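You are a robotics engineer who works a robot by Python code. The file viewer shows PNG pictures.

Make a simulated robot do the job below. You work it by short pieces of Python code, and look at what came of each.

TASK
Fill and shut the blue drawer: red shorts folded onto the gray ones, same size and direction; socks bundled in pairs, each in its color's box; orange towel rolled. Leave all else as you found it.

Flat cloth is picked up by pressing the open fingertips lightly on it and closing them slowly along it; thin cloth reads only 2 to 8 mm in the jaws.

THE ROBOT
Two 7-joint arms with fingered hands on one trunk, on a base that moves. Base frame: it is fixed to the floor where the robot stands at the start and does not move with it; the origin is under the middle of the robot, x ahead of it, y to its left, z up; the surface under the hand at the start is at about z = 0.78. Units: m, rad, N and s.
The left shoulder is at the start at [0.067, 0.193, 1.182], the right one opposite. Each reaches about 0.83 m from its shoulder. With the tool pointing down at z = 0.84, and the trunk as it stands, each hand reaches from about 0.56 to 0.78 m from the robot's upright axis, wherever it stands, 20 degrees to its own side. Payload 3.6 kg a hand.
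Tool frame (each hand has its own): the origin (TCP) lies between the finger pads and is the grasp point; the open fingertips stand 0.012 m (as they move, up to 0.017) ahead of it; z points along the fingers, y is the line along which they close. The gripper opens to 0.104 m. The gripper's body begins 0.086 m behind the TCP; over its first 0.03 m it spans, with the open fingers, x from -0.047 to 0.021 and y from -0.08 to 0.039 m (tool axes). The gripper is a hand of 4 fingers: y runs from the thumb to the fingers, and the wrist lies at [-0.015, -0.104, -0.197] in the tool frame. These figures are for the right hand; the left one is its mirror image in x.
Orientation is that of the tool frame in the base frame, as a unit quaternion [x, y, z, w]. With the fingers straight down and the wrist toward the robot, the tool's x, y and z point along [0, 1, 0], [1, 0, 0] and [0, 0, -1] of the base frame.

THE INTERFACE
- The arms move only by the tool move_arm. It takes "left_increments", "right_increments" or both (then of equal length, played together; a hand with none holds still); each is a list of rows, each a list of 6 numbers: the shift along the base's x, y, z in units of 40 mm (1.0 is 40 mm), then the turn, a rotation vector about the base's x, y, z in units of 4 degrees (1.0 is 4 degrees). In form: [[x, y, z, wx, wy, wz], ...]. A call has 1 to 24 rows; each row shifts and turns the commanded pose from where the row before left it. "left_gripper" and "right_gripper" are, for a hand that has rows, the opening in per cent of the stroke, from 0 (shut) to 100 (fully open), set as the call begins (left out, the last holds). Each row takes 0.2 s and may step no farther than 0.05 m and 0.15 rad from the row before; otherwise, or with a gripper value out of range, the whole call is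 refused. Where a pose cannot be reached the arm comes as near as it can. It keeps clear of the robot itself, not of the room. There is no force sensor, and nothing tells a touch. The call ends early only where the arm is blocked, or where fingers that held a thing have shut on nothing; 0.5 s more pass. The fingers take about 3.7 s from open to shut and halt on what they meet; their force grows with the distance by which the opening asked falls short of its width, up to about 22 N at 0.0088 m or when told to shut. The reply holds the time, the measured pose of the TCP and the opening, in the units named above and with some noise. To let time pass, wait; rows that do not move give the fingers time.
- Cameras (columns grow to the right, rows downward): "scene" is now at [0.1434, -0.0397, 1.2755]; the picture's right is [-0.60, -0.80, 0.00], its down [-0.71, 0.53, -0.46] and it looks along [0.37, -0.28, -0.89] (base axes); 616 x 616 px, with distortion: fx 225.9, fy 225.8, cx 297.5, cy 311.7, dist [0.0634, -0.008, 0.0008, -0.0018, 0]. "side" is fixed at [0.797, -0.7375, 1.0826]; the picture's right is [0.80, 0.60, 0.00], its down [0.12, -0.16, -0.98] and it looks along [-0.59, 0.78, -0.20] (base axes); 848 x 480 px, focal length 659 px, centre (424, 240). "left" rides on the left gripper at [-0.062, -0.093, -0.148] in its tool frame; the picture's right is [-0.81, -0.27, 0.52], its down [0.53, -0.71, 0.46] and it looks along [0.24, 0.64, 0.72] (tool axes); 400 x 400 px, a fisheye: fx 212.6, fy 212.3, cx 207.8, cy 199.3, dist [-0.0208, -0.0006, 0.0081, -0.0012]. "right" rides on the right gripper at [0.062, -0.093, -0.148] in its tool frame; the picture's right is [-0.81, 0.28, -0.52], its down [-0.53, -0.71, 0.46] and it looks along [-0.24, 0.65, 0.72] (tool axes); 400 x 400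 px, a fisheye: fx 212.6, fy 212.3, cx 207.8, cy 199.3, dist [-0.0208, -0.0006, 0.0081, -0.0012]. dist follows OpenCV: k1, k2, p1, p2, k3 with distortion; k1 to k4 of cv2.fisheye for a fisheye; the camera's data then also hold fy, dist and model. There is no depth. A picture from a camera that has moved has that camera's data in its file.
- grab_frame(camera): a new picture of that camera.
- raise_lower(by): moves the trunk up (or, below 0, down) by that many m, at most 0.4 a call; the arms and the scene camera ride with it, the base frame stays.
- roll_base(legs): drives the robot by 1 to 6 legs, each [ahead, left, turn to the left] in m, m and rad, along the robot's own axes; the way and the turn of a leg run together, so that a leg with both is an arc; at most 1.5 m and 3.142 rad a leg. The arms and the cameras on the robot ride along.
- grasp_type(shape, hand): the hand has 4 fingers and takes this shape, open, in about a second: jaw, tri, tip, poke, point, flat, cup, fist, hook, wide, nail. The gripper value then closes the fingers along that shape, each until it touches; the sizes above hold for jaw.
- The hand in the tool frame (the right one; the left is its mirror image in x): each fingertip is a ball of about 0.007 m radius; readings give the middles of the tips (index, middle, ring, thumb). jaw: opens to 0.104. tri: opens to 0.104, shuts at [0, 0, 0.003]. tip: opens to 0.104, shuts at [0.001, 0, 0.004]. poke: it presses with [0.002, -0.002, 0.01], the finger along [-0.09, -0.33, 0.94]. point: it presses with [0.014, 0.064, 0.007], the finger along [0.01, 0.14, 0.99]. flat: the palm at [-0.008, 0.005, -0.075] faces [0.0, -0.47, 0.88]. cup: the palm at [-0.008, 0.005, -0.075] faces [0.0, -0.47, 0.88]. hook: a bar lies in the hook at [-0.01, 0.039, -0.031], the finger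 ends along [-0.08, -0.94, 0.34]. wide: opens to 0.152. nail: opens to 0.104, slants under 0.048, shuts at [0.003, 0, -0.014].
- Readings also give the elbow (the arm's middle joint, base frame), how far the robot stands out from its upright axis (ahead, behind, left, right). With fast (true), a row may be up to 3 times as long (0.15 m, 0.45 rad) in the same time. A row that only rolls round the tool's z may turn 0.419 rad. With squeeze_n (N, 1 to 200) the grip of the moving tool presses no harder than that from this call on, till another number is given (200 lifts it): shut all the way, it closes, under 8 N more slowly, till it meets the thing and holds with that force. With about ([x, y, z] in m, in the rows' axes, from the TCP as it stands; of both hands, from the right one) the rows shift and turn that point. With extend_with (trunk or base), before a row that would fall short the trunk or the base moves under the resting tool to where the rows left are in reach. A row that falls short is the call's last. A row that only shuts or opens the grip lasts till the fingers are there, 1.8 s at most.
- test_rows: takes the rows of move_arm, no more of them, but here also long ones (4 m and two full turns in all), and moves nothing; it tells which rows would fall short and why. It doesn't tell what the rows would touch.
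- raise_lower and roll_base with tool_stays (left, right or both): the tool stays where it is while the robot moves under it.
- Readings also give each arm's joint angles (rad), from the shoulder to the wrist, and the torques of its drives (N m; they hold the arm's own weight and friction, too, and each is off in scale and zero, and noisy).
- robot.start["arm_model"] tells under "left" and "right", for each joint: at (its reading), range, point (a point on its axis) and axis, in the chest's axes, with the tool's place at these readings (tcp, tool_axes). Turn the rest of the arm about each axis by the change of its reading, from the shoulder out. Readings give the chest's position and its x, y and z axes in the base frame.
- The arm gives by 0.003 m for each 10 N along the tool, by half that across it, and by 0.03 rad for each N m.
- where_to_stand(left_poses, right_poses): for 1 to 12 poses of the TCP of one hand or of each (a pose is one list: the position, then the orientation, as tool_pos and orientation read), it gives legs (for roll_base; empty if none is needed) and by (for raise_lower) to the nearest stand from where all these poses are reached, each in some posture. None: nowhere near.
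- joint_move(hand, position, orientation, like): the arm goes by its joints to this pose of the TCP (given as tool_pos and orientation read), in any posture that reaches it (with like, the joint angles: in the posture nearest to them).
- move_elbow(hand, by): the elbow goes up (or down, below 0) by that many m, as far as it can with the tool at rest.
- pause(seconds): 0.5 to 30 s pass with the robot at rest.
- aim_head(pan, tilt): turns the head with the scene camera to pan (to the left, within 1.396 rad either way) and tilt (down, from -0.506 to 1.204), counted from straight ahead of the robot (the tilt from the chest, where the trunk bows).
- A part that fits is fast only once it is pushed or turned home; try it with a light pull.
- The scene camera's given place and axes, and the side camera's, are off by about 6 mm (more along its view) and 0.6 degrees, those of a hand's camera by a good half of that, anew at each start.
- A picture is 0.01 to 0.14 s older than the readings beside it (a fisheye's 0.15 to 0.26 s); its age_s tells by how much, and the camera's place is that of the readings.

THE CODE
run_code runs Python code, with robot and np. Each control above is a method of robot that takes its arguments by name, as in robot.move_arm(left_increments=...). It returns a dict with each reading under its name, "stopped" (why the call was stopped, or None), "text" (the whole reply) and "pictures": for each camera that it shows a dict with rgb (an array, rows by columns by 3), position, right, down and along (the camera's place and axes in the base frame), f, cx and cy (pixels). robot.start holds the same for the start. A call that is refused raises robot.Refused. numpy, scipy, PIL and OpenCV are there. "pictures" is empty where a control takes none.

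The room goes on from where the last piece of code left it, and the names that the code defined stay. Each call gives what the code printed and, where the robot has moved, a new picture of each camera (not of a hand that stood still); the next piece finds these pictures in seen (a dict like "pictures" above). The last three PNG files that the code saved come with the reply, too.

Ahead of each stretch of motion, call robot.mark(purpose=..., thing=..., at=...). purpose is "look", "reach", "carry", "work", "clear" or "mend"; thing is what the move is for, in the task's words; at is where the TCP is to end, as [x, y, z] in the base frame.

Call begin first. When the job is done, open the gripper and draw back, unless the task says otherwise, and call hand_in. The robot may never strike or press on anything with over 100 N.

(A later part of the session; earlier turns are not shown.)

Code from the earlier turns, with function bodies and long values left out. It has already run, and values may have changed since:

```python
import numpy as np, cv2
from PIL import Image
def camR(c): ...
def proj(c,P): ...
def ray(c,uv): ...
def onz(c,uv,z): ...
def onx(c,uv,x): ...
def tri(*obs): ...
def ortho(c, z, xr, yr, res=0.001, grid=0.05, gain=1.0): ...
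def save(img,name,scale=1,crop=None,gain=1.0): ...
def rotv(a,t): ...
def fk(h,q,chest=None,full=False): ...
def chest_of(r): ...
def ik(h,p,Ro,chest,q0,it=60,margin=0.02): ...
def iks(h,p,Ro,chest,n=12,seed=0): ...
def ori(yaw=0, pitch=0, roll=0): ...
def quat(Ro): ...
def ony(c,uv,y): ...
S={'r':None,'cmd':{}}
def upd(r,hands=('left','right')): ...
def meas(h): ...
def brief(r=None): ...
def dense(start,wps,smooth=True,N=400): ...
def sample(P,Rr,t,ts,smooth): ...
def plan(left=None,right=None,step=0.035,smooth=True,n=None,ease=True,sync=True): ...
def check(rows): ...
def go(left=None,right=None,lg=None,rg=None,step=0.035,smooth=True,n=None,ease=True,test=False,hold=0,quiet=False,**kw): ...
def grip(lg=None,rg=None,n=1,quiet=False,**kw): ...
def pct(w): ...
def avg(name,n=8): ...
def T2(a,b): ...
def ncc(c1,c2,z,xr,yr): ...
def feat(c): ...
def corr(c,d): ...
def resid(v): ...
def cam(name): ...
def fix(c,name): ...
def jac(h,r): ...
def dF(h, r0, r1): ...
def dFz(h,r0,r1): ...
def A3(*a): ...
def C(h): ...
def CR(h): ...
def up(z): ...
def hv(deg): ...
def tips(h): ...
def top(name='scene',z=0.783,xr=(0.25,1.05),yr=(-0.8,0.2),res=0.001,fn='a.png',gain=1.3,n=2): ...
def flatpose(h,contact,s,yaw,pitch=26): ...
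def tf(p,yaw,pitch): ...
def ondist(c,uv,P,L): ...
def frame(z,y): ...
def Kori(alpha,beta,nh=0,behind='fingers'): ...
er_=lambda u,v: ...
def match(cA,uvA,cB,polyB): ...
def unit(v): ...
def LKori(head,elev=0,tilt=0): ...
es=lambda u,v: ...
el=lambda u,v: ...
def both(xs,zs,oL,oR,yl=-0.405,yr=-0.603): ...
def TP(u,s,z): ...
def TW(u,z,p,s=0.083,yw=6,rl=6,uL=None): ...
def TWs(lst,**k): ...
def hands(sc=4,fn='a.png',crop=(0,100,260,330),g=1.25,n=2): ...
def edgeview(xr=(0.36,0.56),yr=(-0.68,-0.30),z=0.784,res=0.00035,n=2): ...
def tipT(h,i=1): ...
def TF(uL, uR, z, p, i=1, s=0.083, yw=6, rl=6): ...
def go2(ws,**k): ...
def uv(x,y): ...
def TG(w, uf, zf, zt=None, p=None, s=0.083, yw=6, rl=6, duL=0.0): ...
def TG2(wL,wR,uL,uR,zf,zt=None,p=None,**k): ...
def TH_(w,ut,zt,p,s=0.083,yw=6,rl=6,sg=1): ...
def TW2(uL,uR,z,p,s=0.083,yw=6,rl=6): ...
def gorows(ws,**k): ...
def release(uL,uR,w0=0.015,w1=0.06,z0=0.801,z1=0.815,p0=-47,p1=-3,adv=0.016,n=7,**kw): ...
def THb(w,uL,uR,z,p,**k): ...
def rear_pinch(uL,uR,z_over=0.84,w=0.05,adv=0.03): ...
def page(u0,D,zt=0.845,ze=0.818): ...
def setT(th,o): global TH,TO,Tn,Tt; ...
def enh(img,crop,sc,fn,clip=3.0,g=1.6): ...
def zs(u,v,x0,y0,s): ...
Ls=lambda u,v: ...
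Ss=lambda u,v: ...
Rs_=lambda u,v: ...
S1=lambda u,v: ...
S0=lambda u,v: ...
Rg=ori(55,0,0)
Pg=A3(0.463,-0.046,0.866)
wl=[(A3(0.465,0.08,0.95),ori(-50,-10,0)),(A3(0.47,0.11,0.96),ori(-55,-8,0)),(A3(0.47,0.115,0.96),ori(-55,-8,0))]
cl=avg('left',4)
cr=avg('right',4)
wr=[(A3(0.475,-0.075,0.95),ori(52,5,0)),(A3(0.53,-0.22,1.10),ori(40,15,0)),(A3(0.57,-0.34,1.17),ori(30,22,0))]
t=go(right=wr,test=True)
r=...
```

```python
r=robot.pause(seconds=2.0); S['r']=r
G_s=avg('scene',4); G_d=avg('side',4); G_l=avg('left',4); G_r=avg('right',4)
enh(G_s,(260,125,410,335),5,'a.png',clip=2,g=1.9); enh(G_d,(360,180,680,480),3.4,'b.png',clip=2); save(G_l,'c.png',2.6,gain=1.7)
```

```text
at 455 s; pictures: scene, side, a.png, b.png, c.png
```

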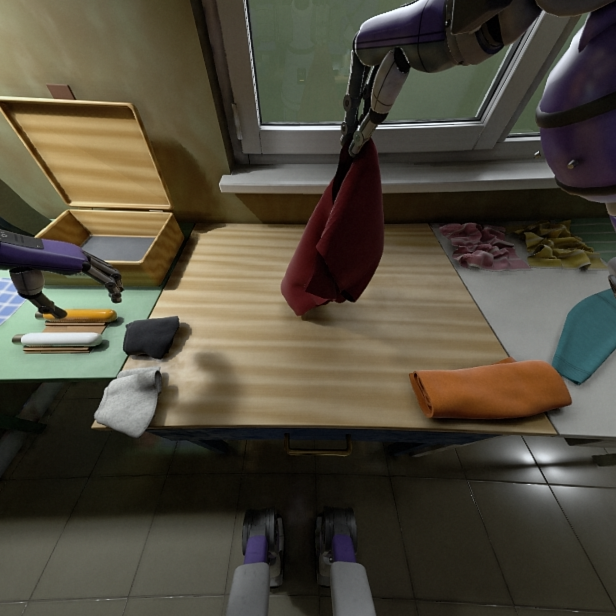

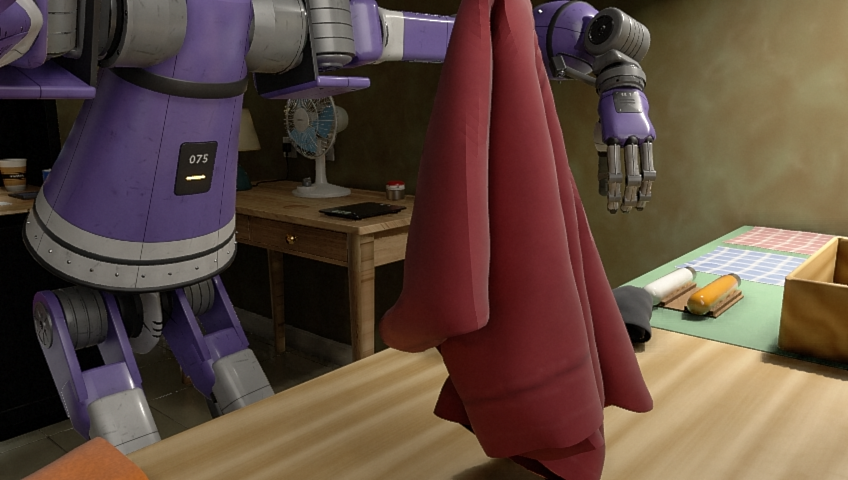

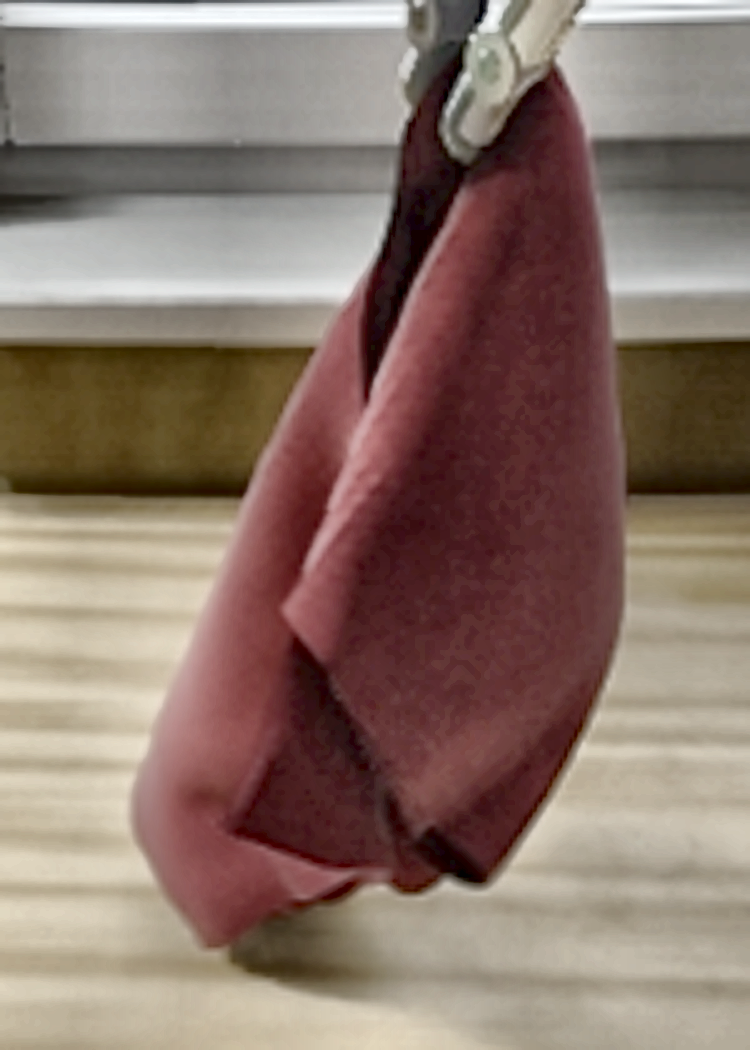

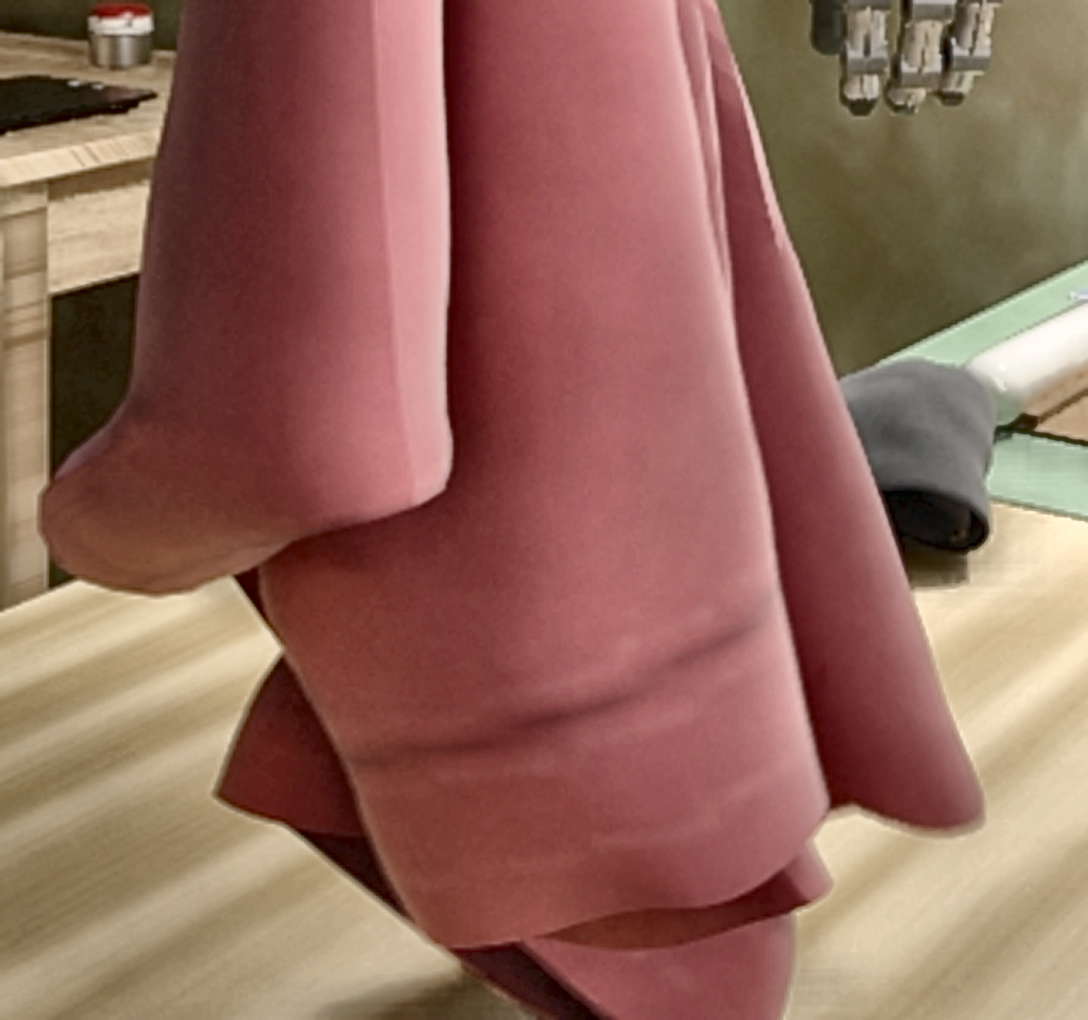

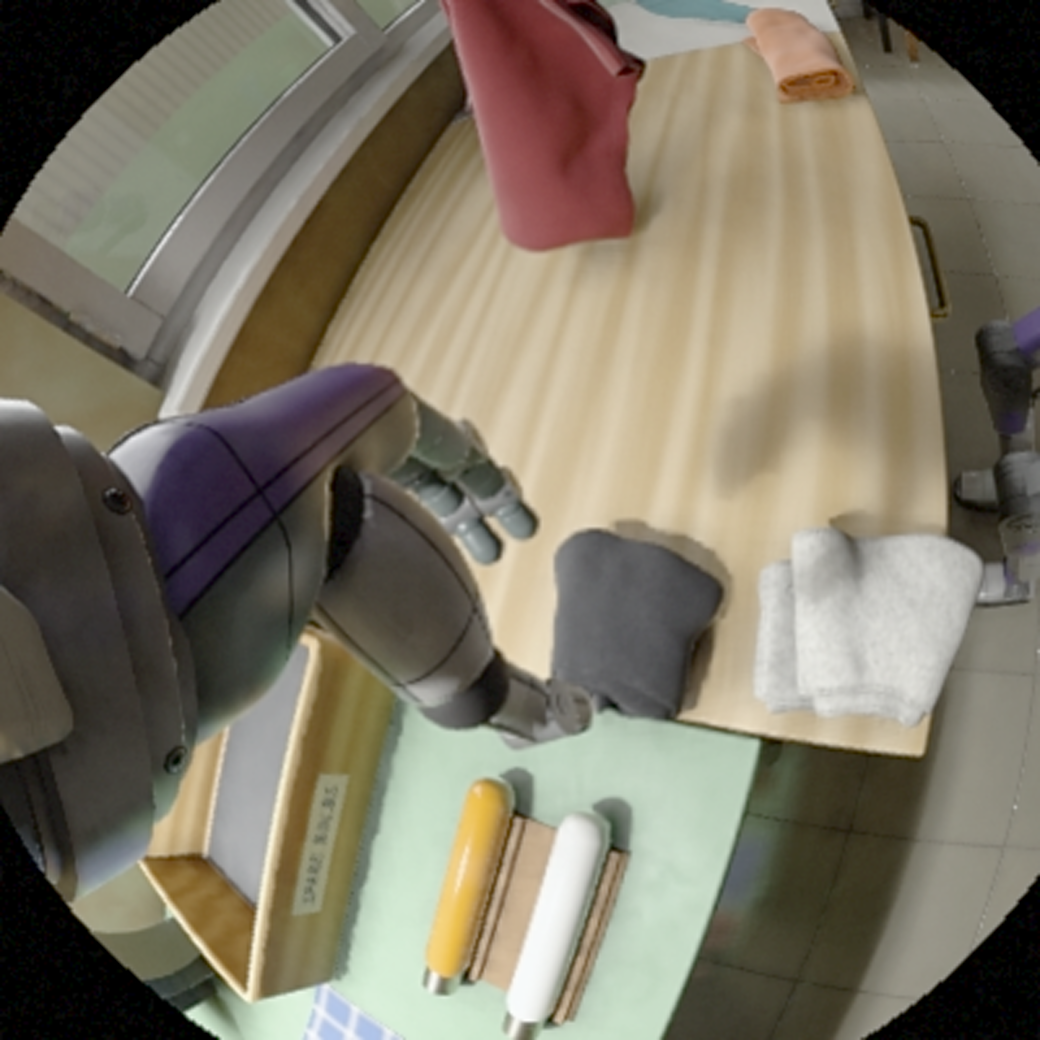

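```python
G_s=avg('scene',2); G_d=avg('side',2); G_l=avg('left',2); G_r=avg('right',2)
enh(G_l,(165,0,265,110),9,'a.png',clip=2,g=1.8); enh(G_r,(35,225,245,385),5,'b.png',clip=2,g=2.0)
Sg=lambda u,v:(G_s,zs(u,v,260,125,5)); Dg=lambda u,v:(G_d,zs(u,v,360,180,3.4))
print(tri(Sg(235,833),Dg(217,795)))
print(tri(Sg(285,610),Dg(45,510)))
print(tri(Sg(485,880),Dg(445,945)))
print(tri(Sg(135,800),Dg(980,815)))
print(tri(Sg(622,600),Dg(445,490)))
print(tips('right'))
```

```text
(array([ 0.5296, -0.3165,  0.8581]), [0.0442, 0.0442])
(array([ 0.5343, -0.3521,  0.9593]), [0.0699, 0.0699])
(array([ 0.5729, -0.4024,  0.8396]), [0.0248, 0.0248])
(array([ 0.6405, -0.2331,  0.8237]), [0.0074, 0.0074])
(array([ 0.6217, -0.461 ,  0.9637]), [0.0107, 0.0107])
[[ 0.5735 -0.3343  1.167 ]
 [ 0.5811 -0.3466  1.1661]
 [ 0.5829 -0.3652  1.1691]
 [ 0.5632 -0.345   1.1615]]
at 457 s; pictures: a.png, b.png
```

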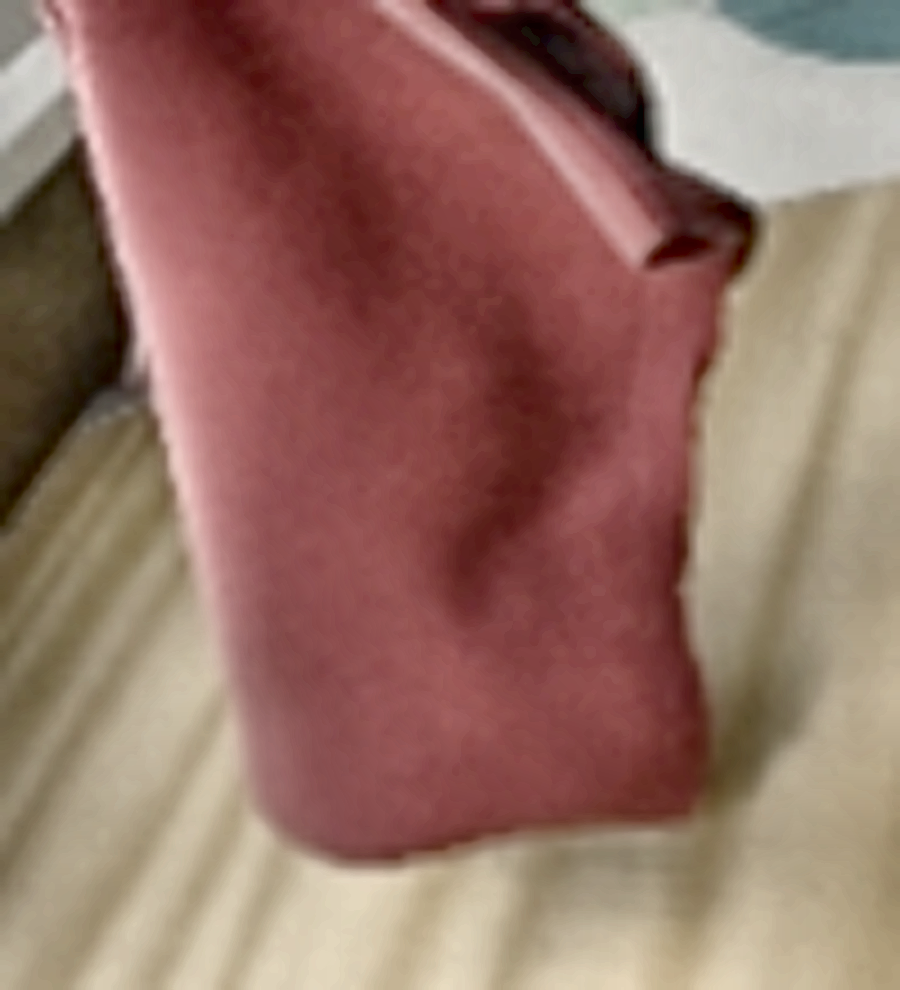

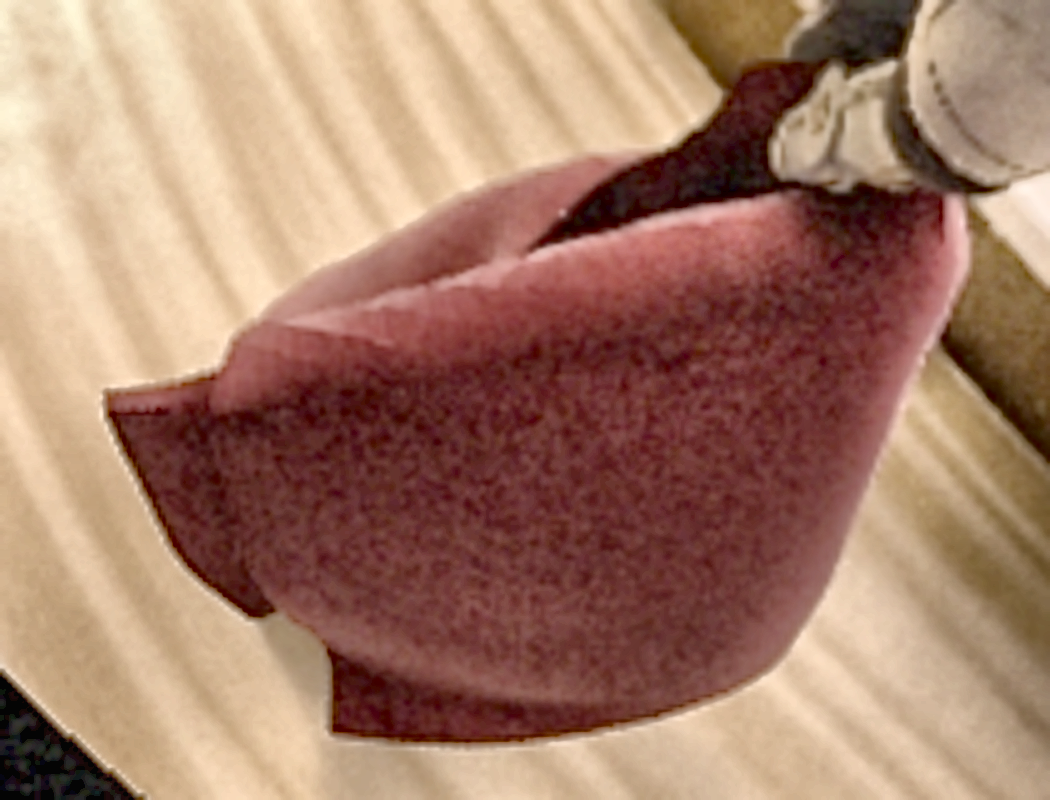

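```python
def epi(cA,pts,cB,crop,sc,fn,zr=(0.78,1.2),g=1.7):
    im=cB['rgb'][crop[1]:crop[3],crop[0]:crop[2]]
    im=cv2.resize(im,None,fx=sc,fy=sc,interpolation=cv2.INTER_CUBIC); im=np.ascontiguousarray((255*(im/255.)**(1/g)).astype(np.uint8))
    cols=[(0,255,0),(0,255,255),(255,255,0),(255,255,255),(80,120,255),(255,0,255),(255,128,0)]
    for i,p in enumerate(pts):
        zz=np.arange(zr[0],zr[1],0.01); P=np.array([onz(cA,p,z) for z in zz]); q=(proj(cB,P)-np.array(crop[:2])+0.5)*sc-0.5
        for j in range(len(q)):
            if np.abs(q[j]).max()<5000:
                cv2.circle(im,tuple(int(a) for a in q[j]),2,cols[i%7],-1)
                if j%5==2: cv2.putText(im,'%.2f'%zz[j],(int(q[j][0])+3,int(q[j][1])-3),0,0.42,cols[i%7],1,cv2.LINE_AA)
    Image.fromarray(im).save(fn)
G_s=avg('scene',1); G_d=avg('side',1); G_l=avg('left',1); G_r=avg('right',1)
enh(G_s,(260,125,410,335),4,'c.png',clip=2,g=1.9)
pts=[zs(u,v,260,125,5) for u,v in [(285,610),(235,833),(210,945),(485,880),(420,828),(420,890)]]
epi(G_s,pts,G_d,(330,150,700,480),3,'a.png',zr=(0.78,1.05)); epi(G_s,pts,G_r,(20,200,260,400),4.5,'b.png',zr=(0.78,1.05))
```

```text
at 457 s; pictures: c.png, a.png, b.png
```

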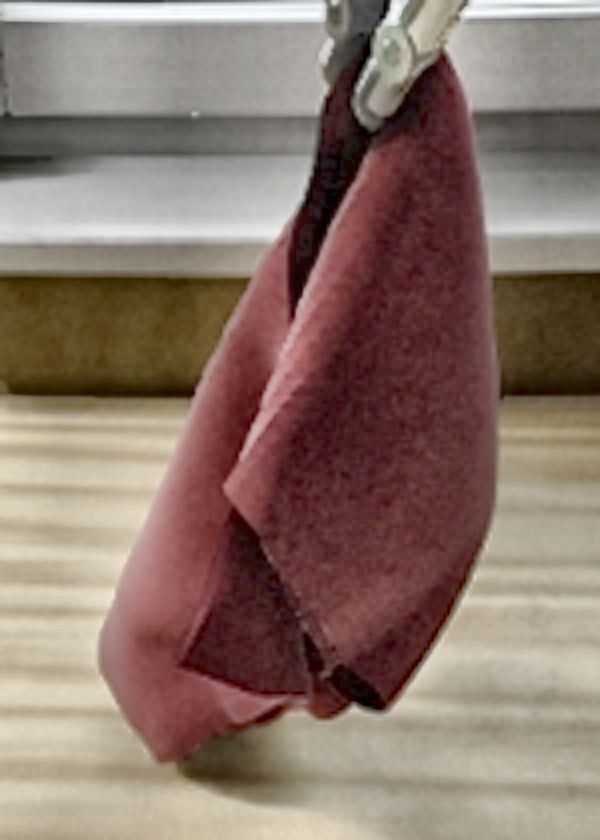

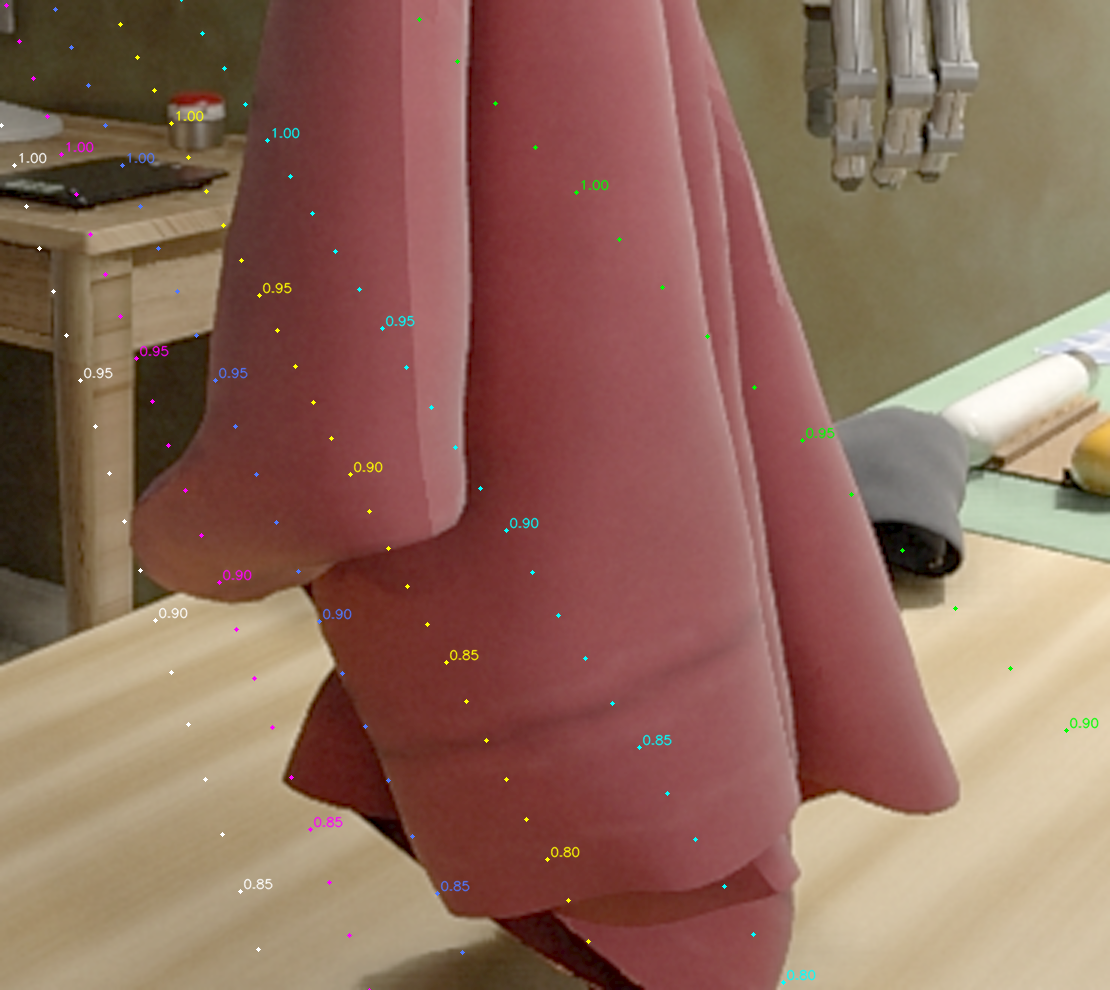

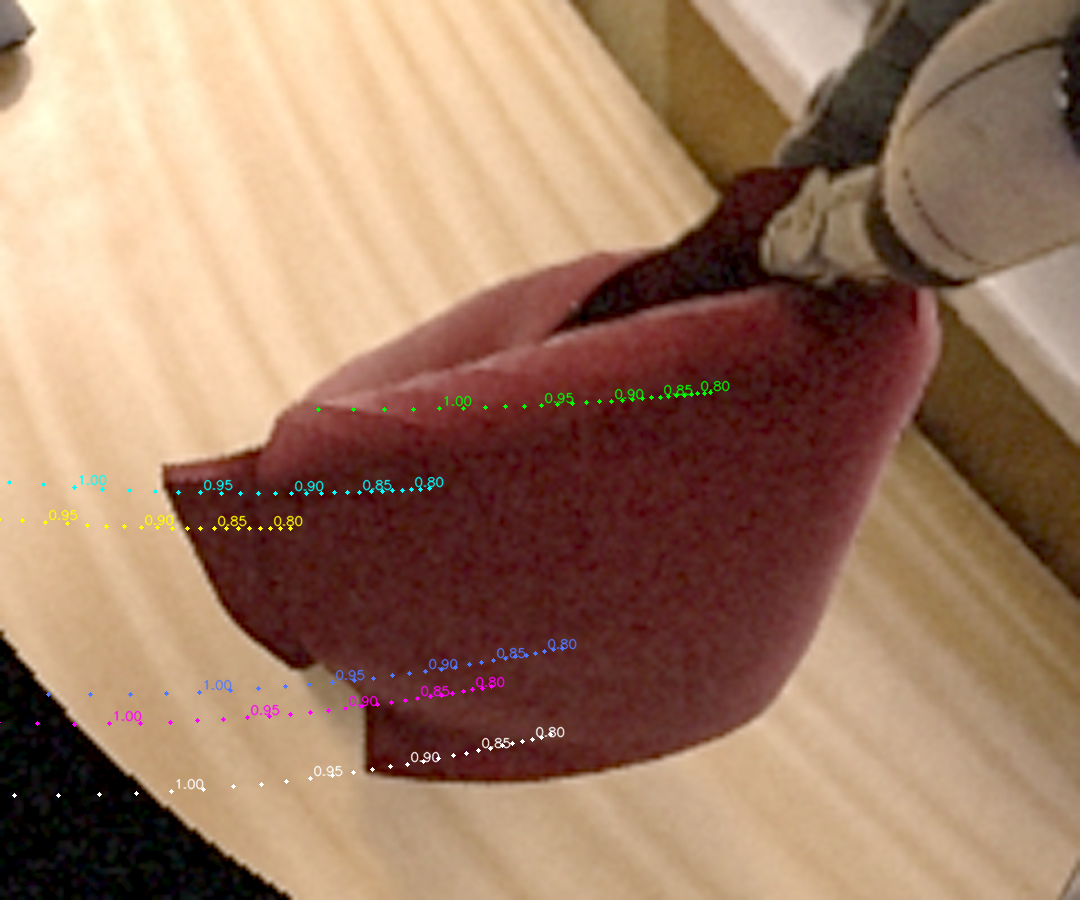

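```python
Hh=A3(0.572,-0.343,1.165)
Sg=lambda u,v:(G_s,zs(u,v,260,125,4)); Rg_=lambda u,v:(G_r,zs(u,v,20,200,4.5)); Dg=lambda u,v:(G_d,zs(u,v,330,150,3)); Lg=lambda u,v:(G_l,zs(u,v,165,0,9))
enh(G_l,(140,0,275,110),8,'a.png',clip=1.5,g=1.8)
def show(n,*o):
    X,e=tri(*o); print(n,X,e,'dist %.3f'%np.linalg.norm(X-Hh))
show('green',Sg(225,487),Rg_(305,402))
show('cyan',Sg(181,663),Rg_(163,466))
show('white',Sg(384,708),Rg_(368,772))
show('white+D',Sg(384,708),Rg_(368,772),Dg(133,530))
show('mag',Sg(335,715),Dg(284,778))
show('yel',Sg(165,762),Lg(695,820))
show('left bottom',Sg(103,650),Lg(300,850),Dg(955,800))
epi(G_d,[zs(u,v,330,150,3) for u,v in [(284,778),(455,912),(798,880),(795,815),(955,800),(465,515),(700,988)]],G_l,(140,0,275,110),8,'b.png',zr=(0.78,1.0))
epi(G_d,[zs(u,v,330,150,3) for u,v in [(284,778),(455,912),(798,880),(795,815),(955,800),(465,515),(700,988)]],G_s,(260,180,410,335),7,'c.png',zr=(0.78,1.0),g=2.0)
```

```text
green [ 0.5074 -0.2928  1.0435] [0.0003, 0.0003] dist 0.146
cyan [ 0.4779 -0.2716  0.9672] [0.0023, 0.0023] dist 0.230
white [ 0.4824 -0.3833  0.9176] [0.0009, 0.0009] dist 0.266
white+D [ 0.4832 -0.383   0.917 ] [0.0002, 0.0016, 0.0014] dist 0.266
mag [ 0.5257 -0.3739  0.8593] [0.0004, 0.0004] dist 0.311
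yel [ 0.5475 -0.2719  0.7862] [0.002, 0.002] dist 0.386
left bottom [ 0.6366 -0.233   0.8279] [0.0136, 0.0077, 0.0096] dist 0.360
at 457 s; pictures: a.png, b.png, c.png
```

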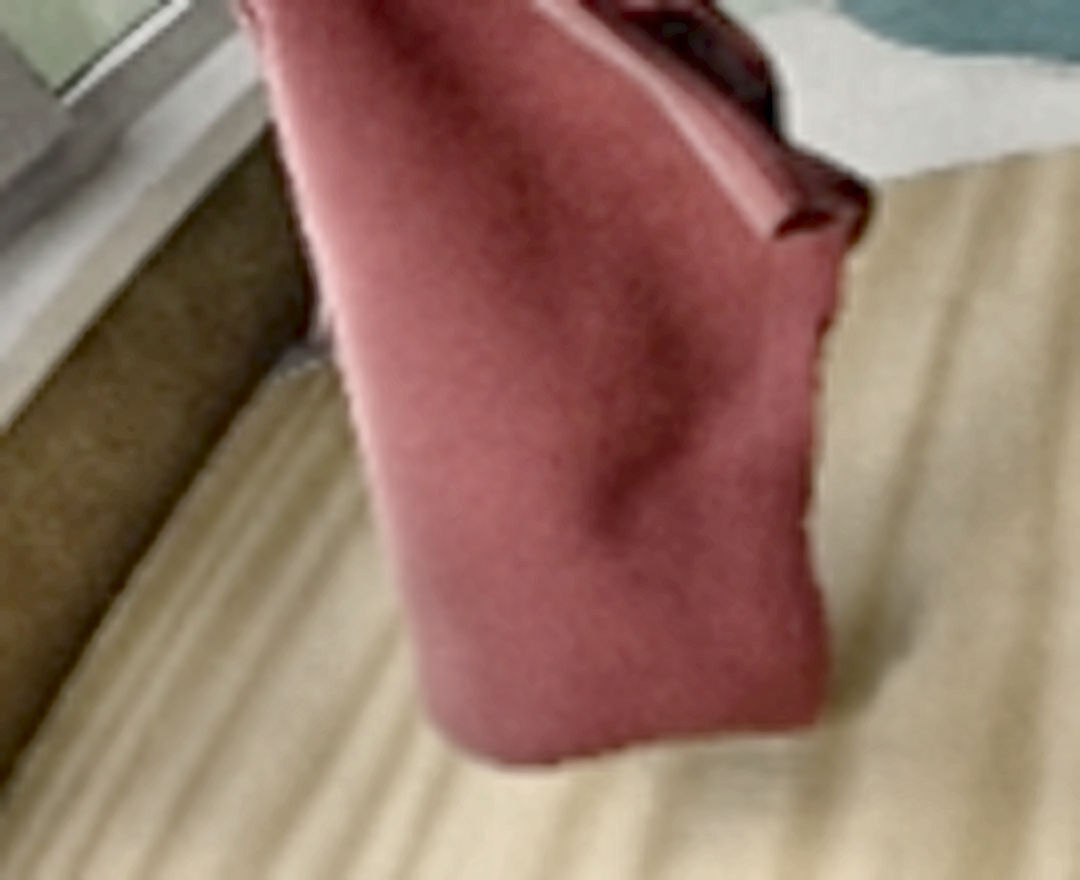

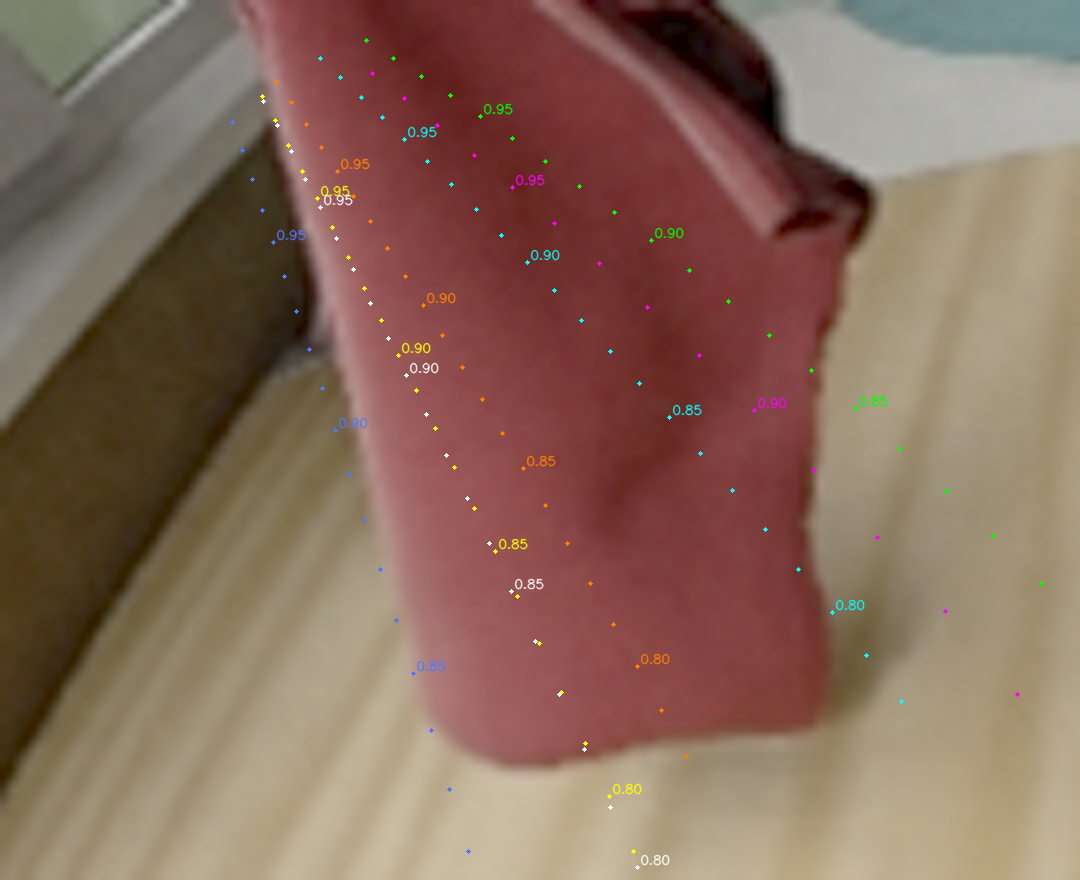

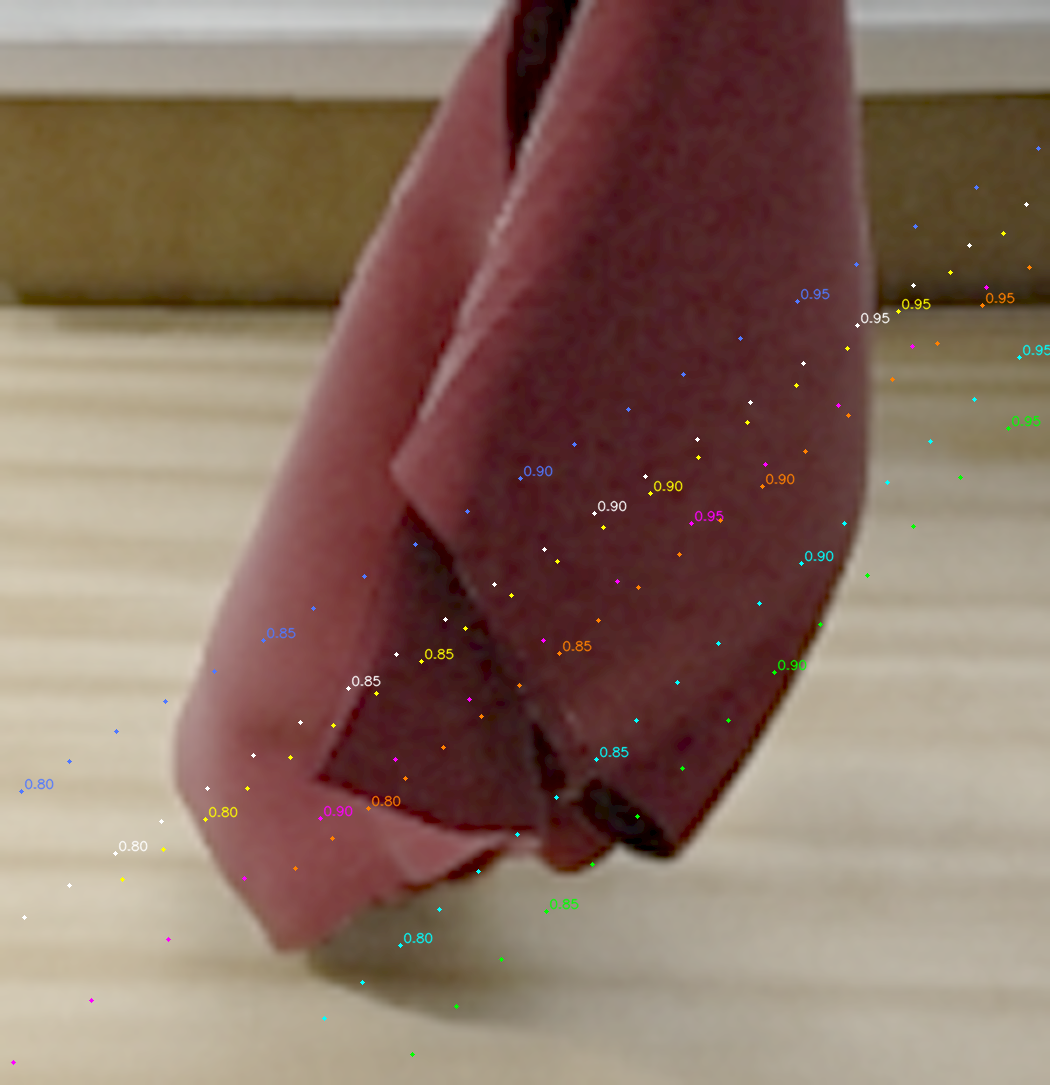

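```python
wr=[(A3(0.59,-0.38,1.13),ori(28,22,0)),(A3(0.64,-0.50,1.04),ori(25,22,0))]
wl=[(A3(0.48,0.0,0.95),ori(-48,-6,0)),(A3(0.51,-0.15,0.90),ori(-35,0,0))]
t=go(left=wl,right=wr,test=True)
if 'every row' in t['text']:
    robot.mark(purpose='reach',thing='red shorts',at=[0.56,-0.29,0.8])
    r=go(left=wl,right=wr,step=0.028,quiet=True)
    G_s=avg('scene',4); G_d=avg('side',4); G_l=avg('left',8); G_r=avg('right',4)
    enh(G_s,(270,170,480,350),5,'a.png',clip=2,g=1.9); enh(G_l,(150,30,330,210),6,'b.png',clip=2,g=1.8)
```

```text
rows 8 every row is in reach
left fingertips at the last pose, as now bent (base frame): [[0.537, -0.177, 0.896], [0.547, -0.163, 0.896], [0.557, -0.149, 0.9], [0.479, -0.129, 0.897]]
right fingertips at the last pose, as now bent (base frame): [[0.643, -0.494, 1.037], [0.65, -0.507, 1.036], [0.651, -0.526, 1.039], [0.633, -0.505, 1.031]]
at 460 s; pictures: scene, right, left, side, a.png, b.png
```

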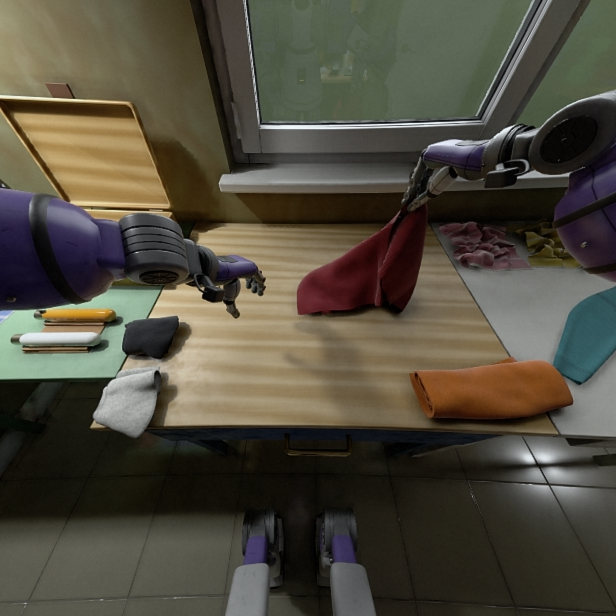

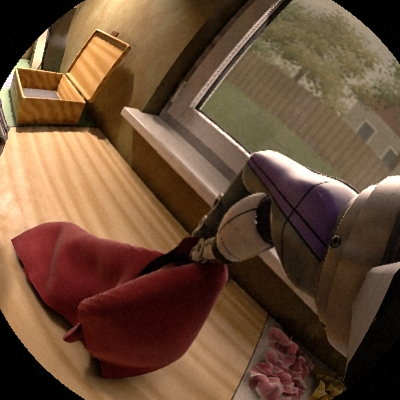

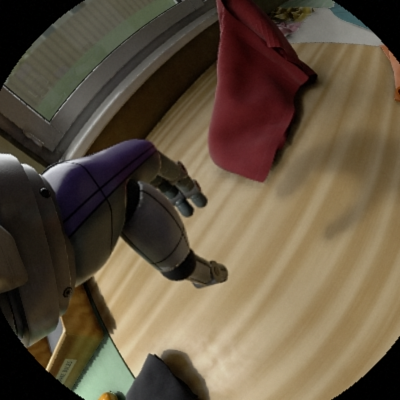

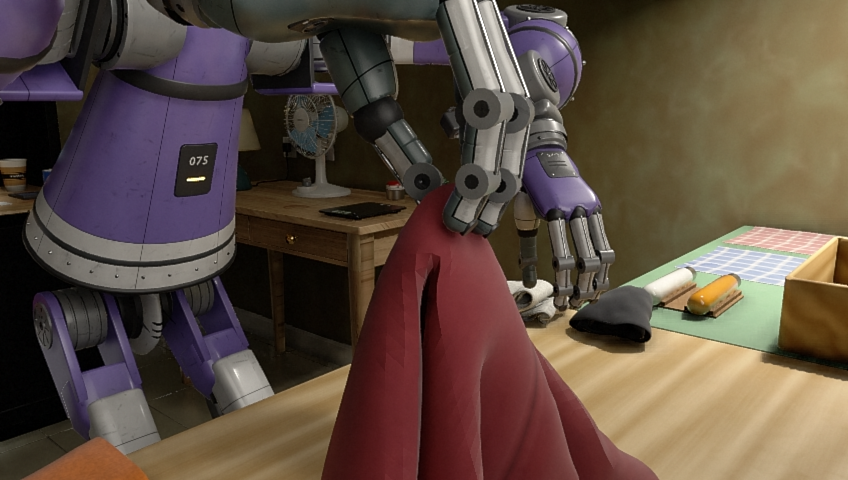

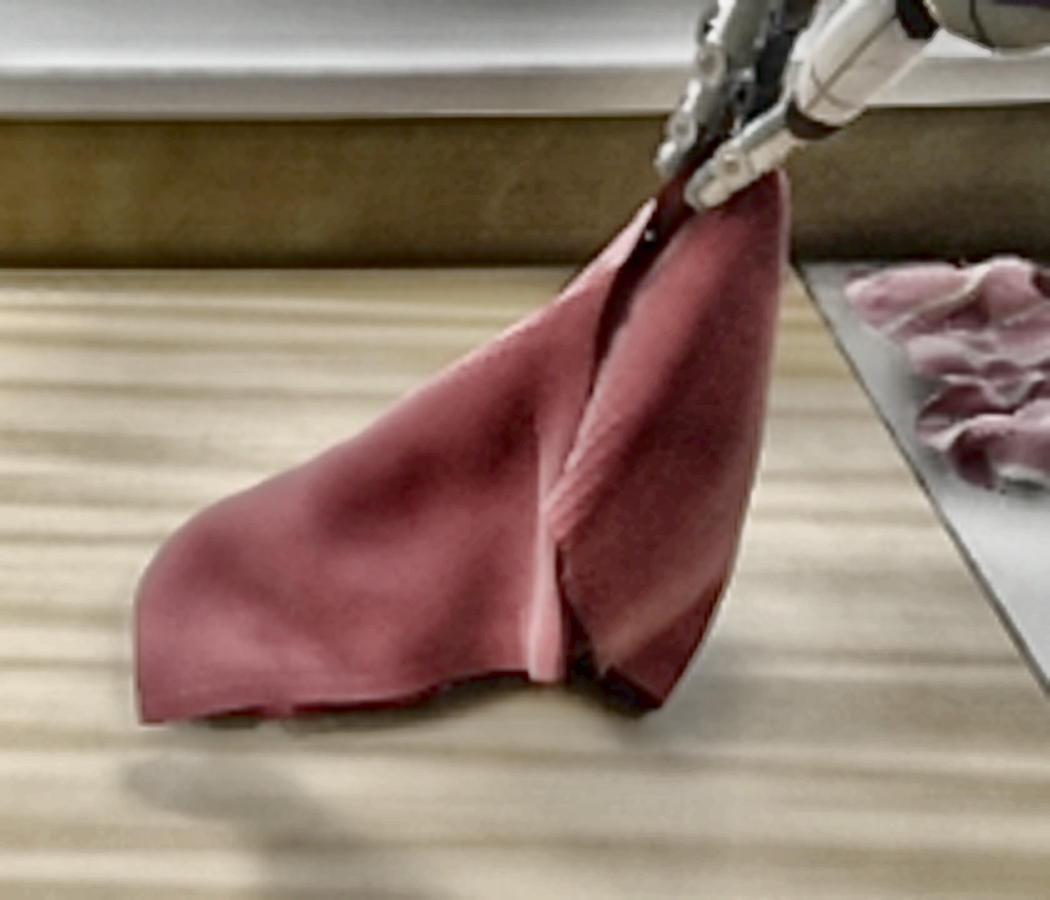

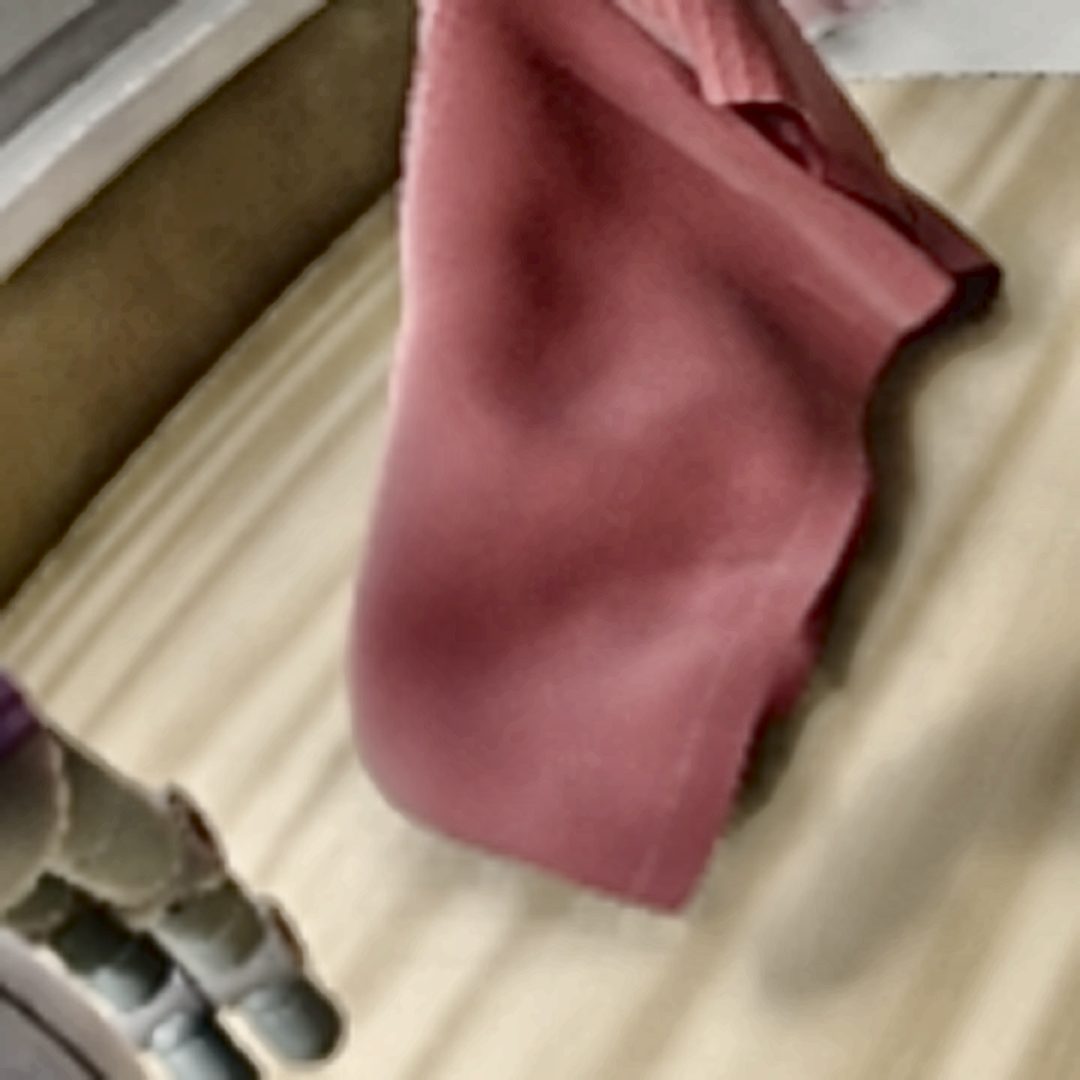

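```python
print(tri((G_s,zs(141,722,270,170,5)),(G_l,zs(683,912,150,30,6))))
wr=[(A3(0.655,-0.535,0.98),ori(25,20,0)),(A3(0.675,-0.585,0.865),ori(25,15,0))]
t=go(right=wr,test=True)
if 'every row' in t['text']:
    robot.mark(purpose='carry',thing='red shorts',at=[0.675,-0.585,0.865])
    r=go(right=wr,step=0.032,quiet=True)
    G_s=avg('scene',3); G_l=avg('left',3)
    enh(G_s,(270,200,480,350),5,'a.png',clip=2,g=1.9); enh(G_l,(150,10,350,210),5,'b.png',clip=2,g=1.8)
```

```text
(array([ 0.5524, -0.264 ,  0.7867]), [0.0003, 0.0003])
rows 6 every row is in reach
right fingertips at the last pose, as now bent (base frame): [[0.677, -0.579, 0.862], [0.684, -0.593, 0.86], [0.686, -0.611, 0.864], [0.667, -0.591, 0.857]]
at 462 s; pictures: scene, right, side, a.png, b.png
```

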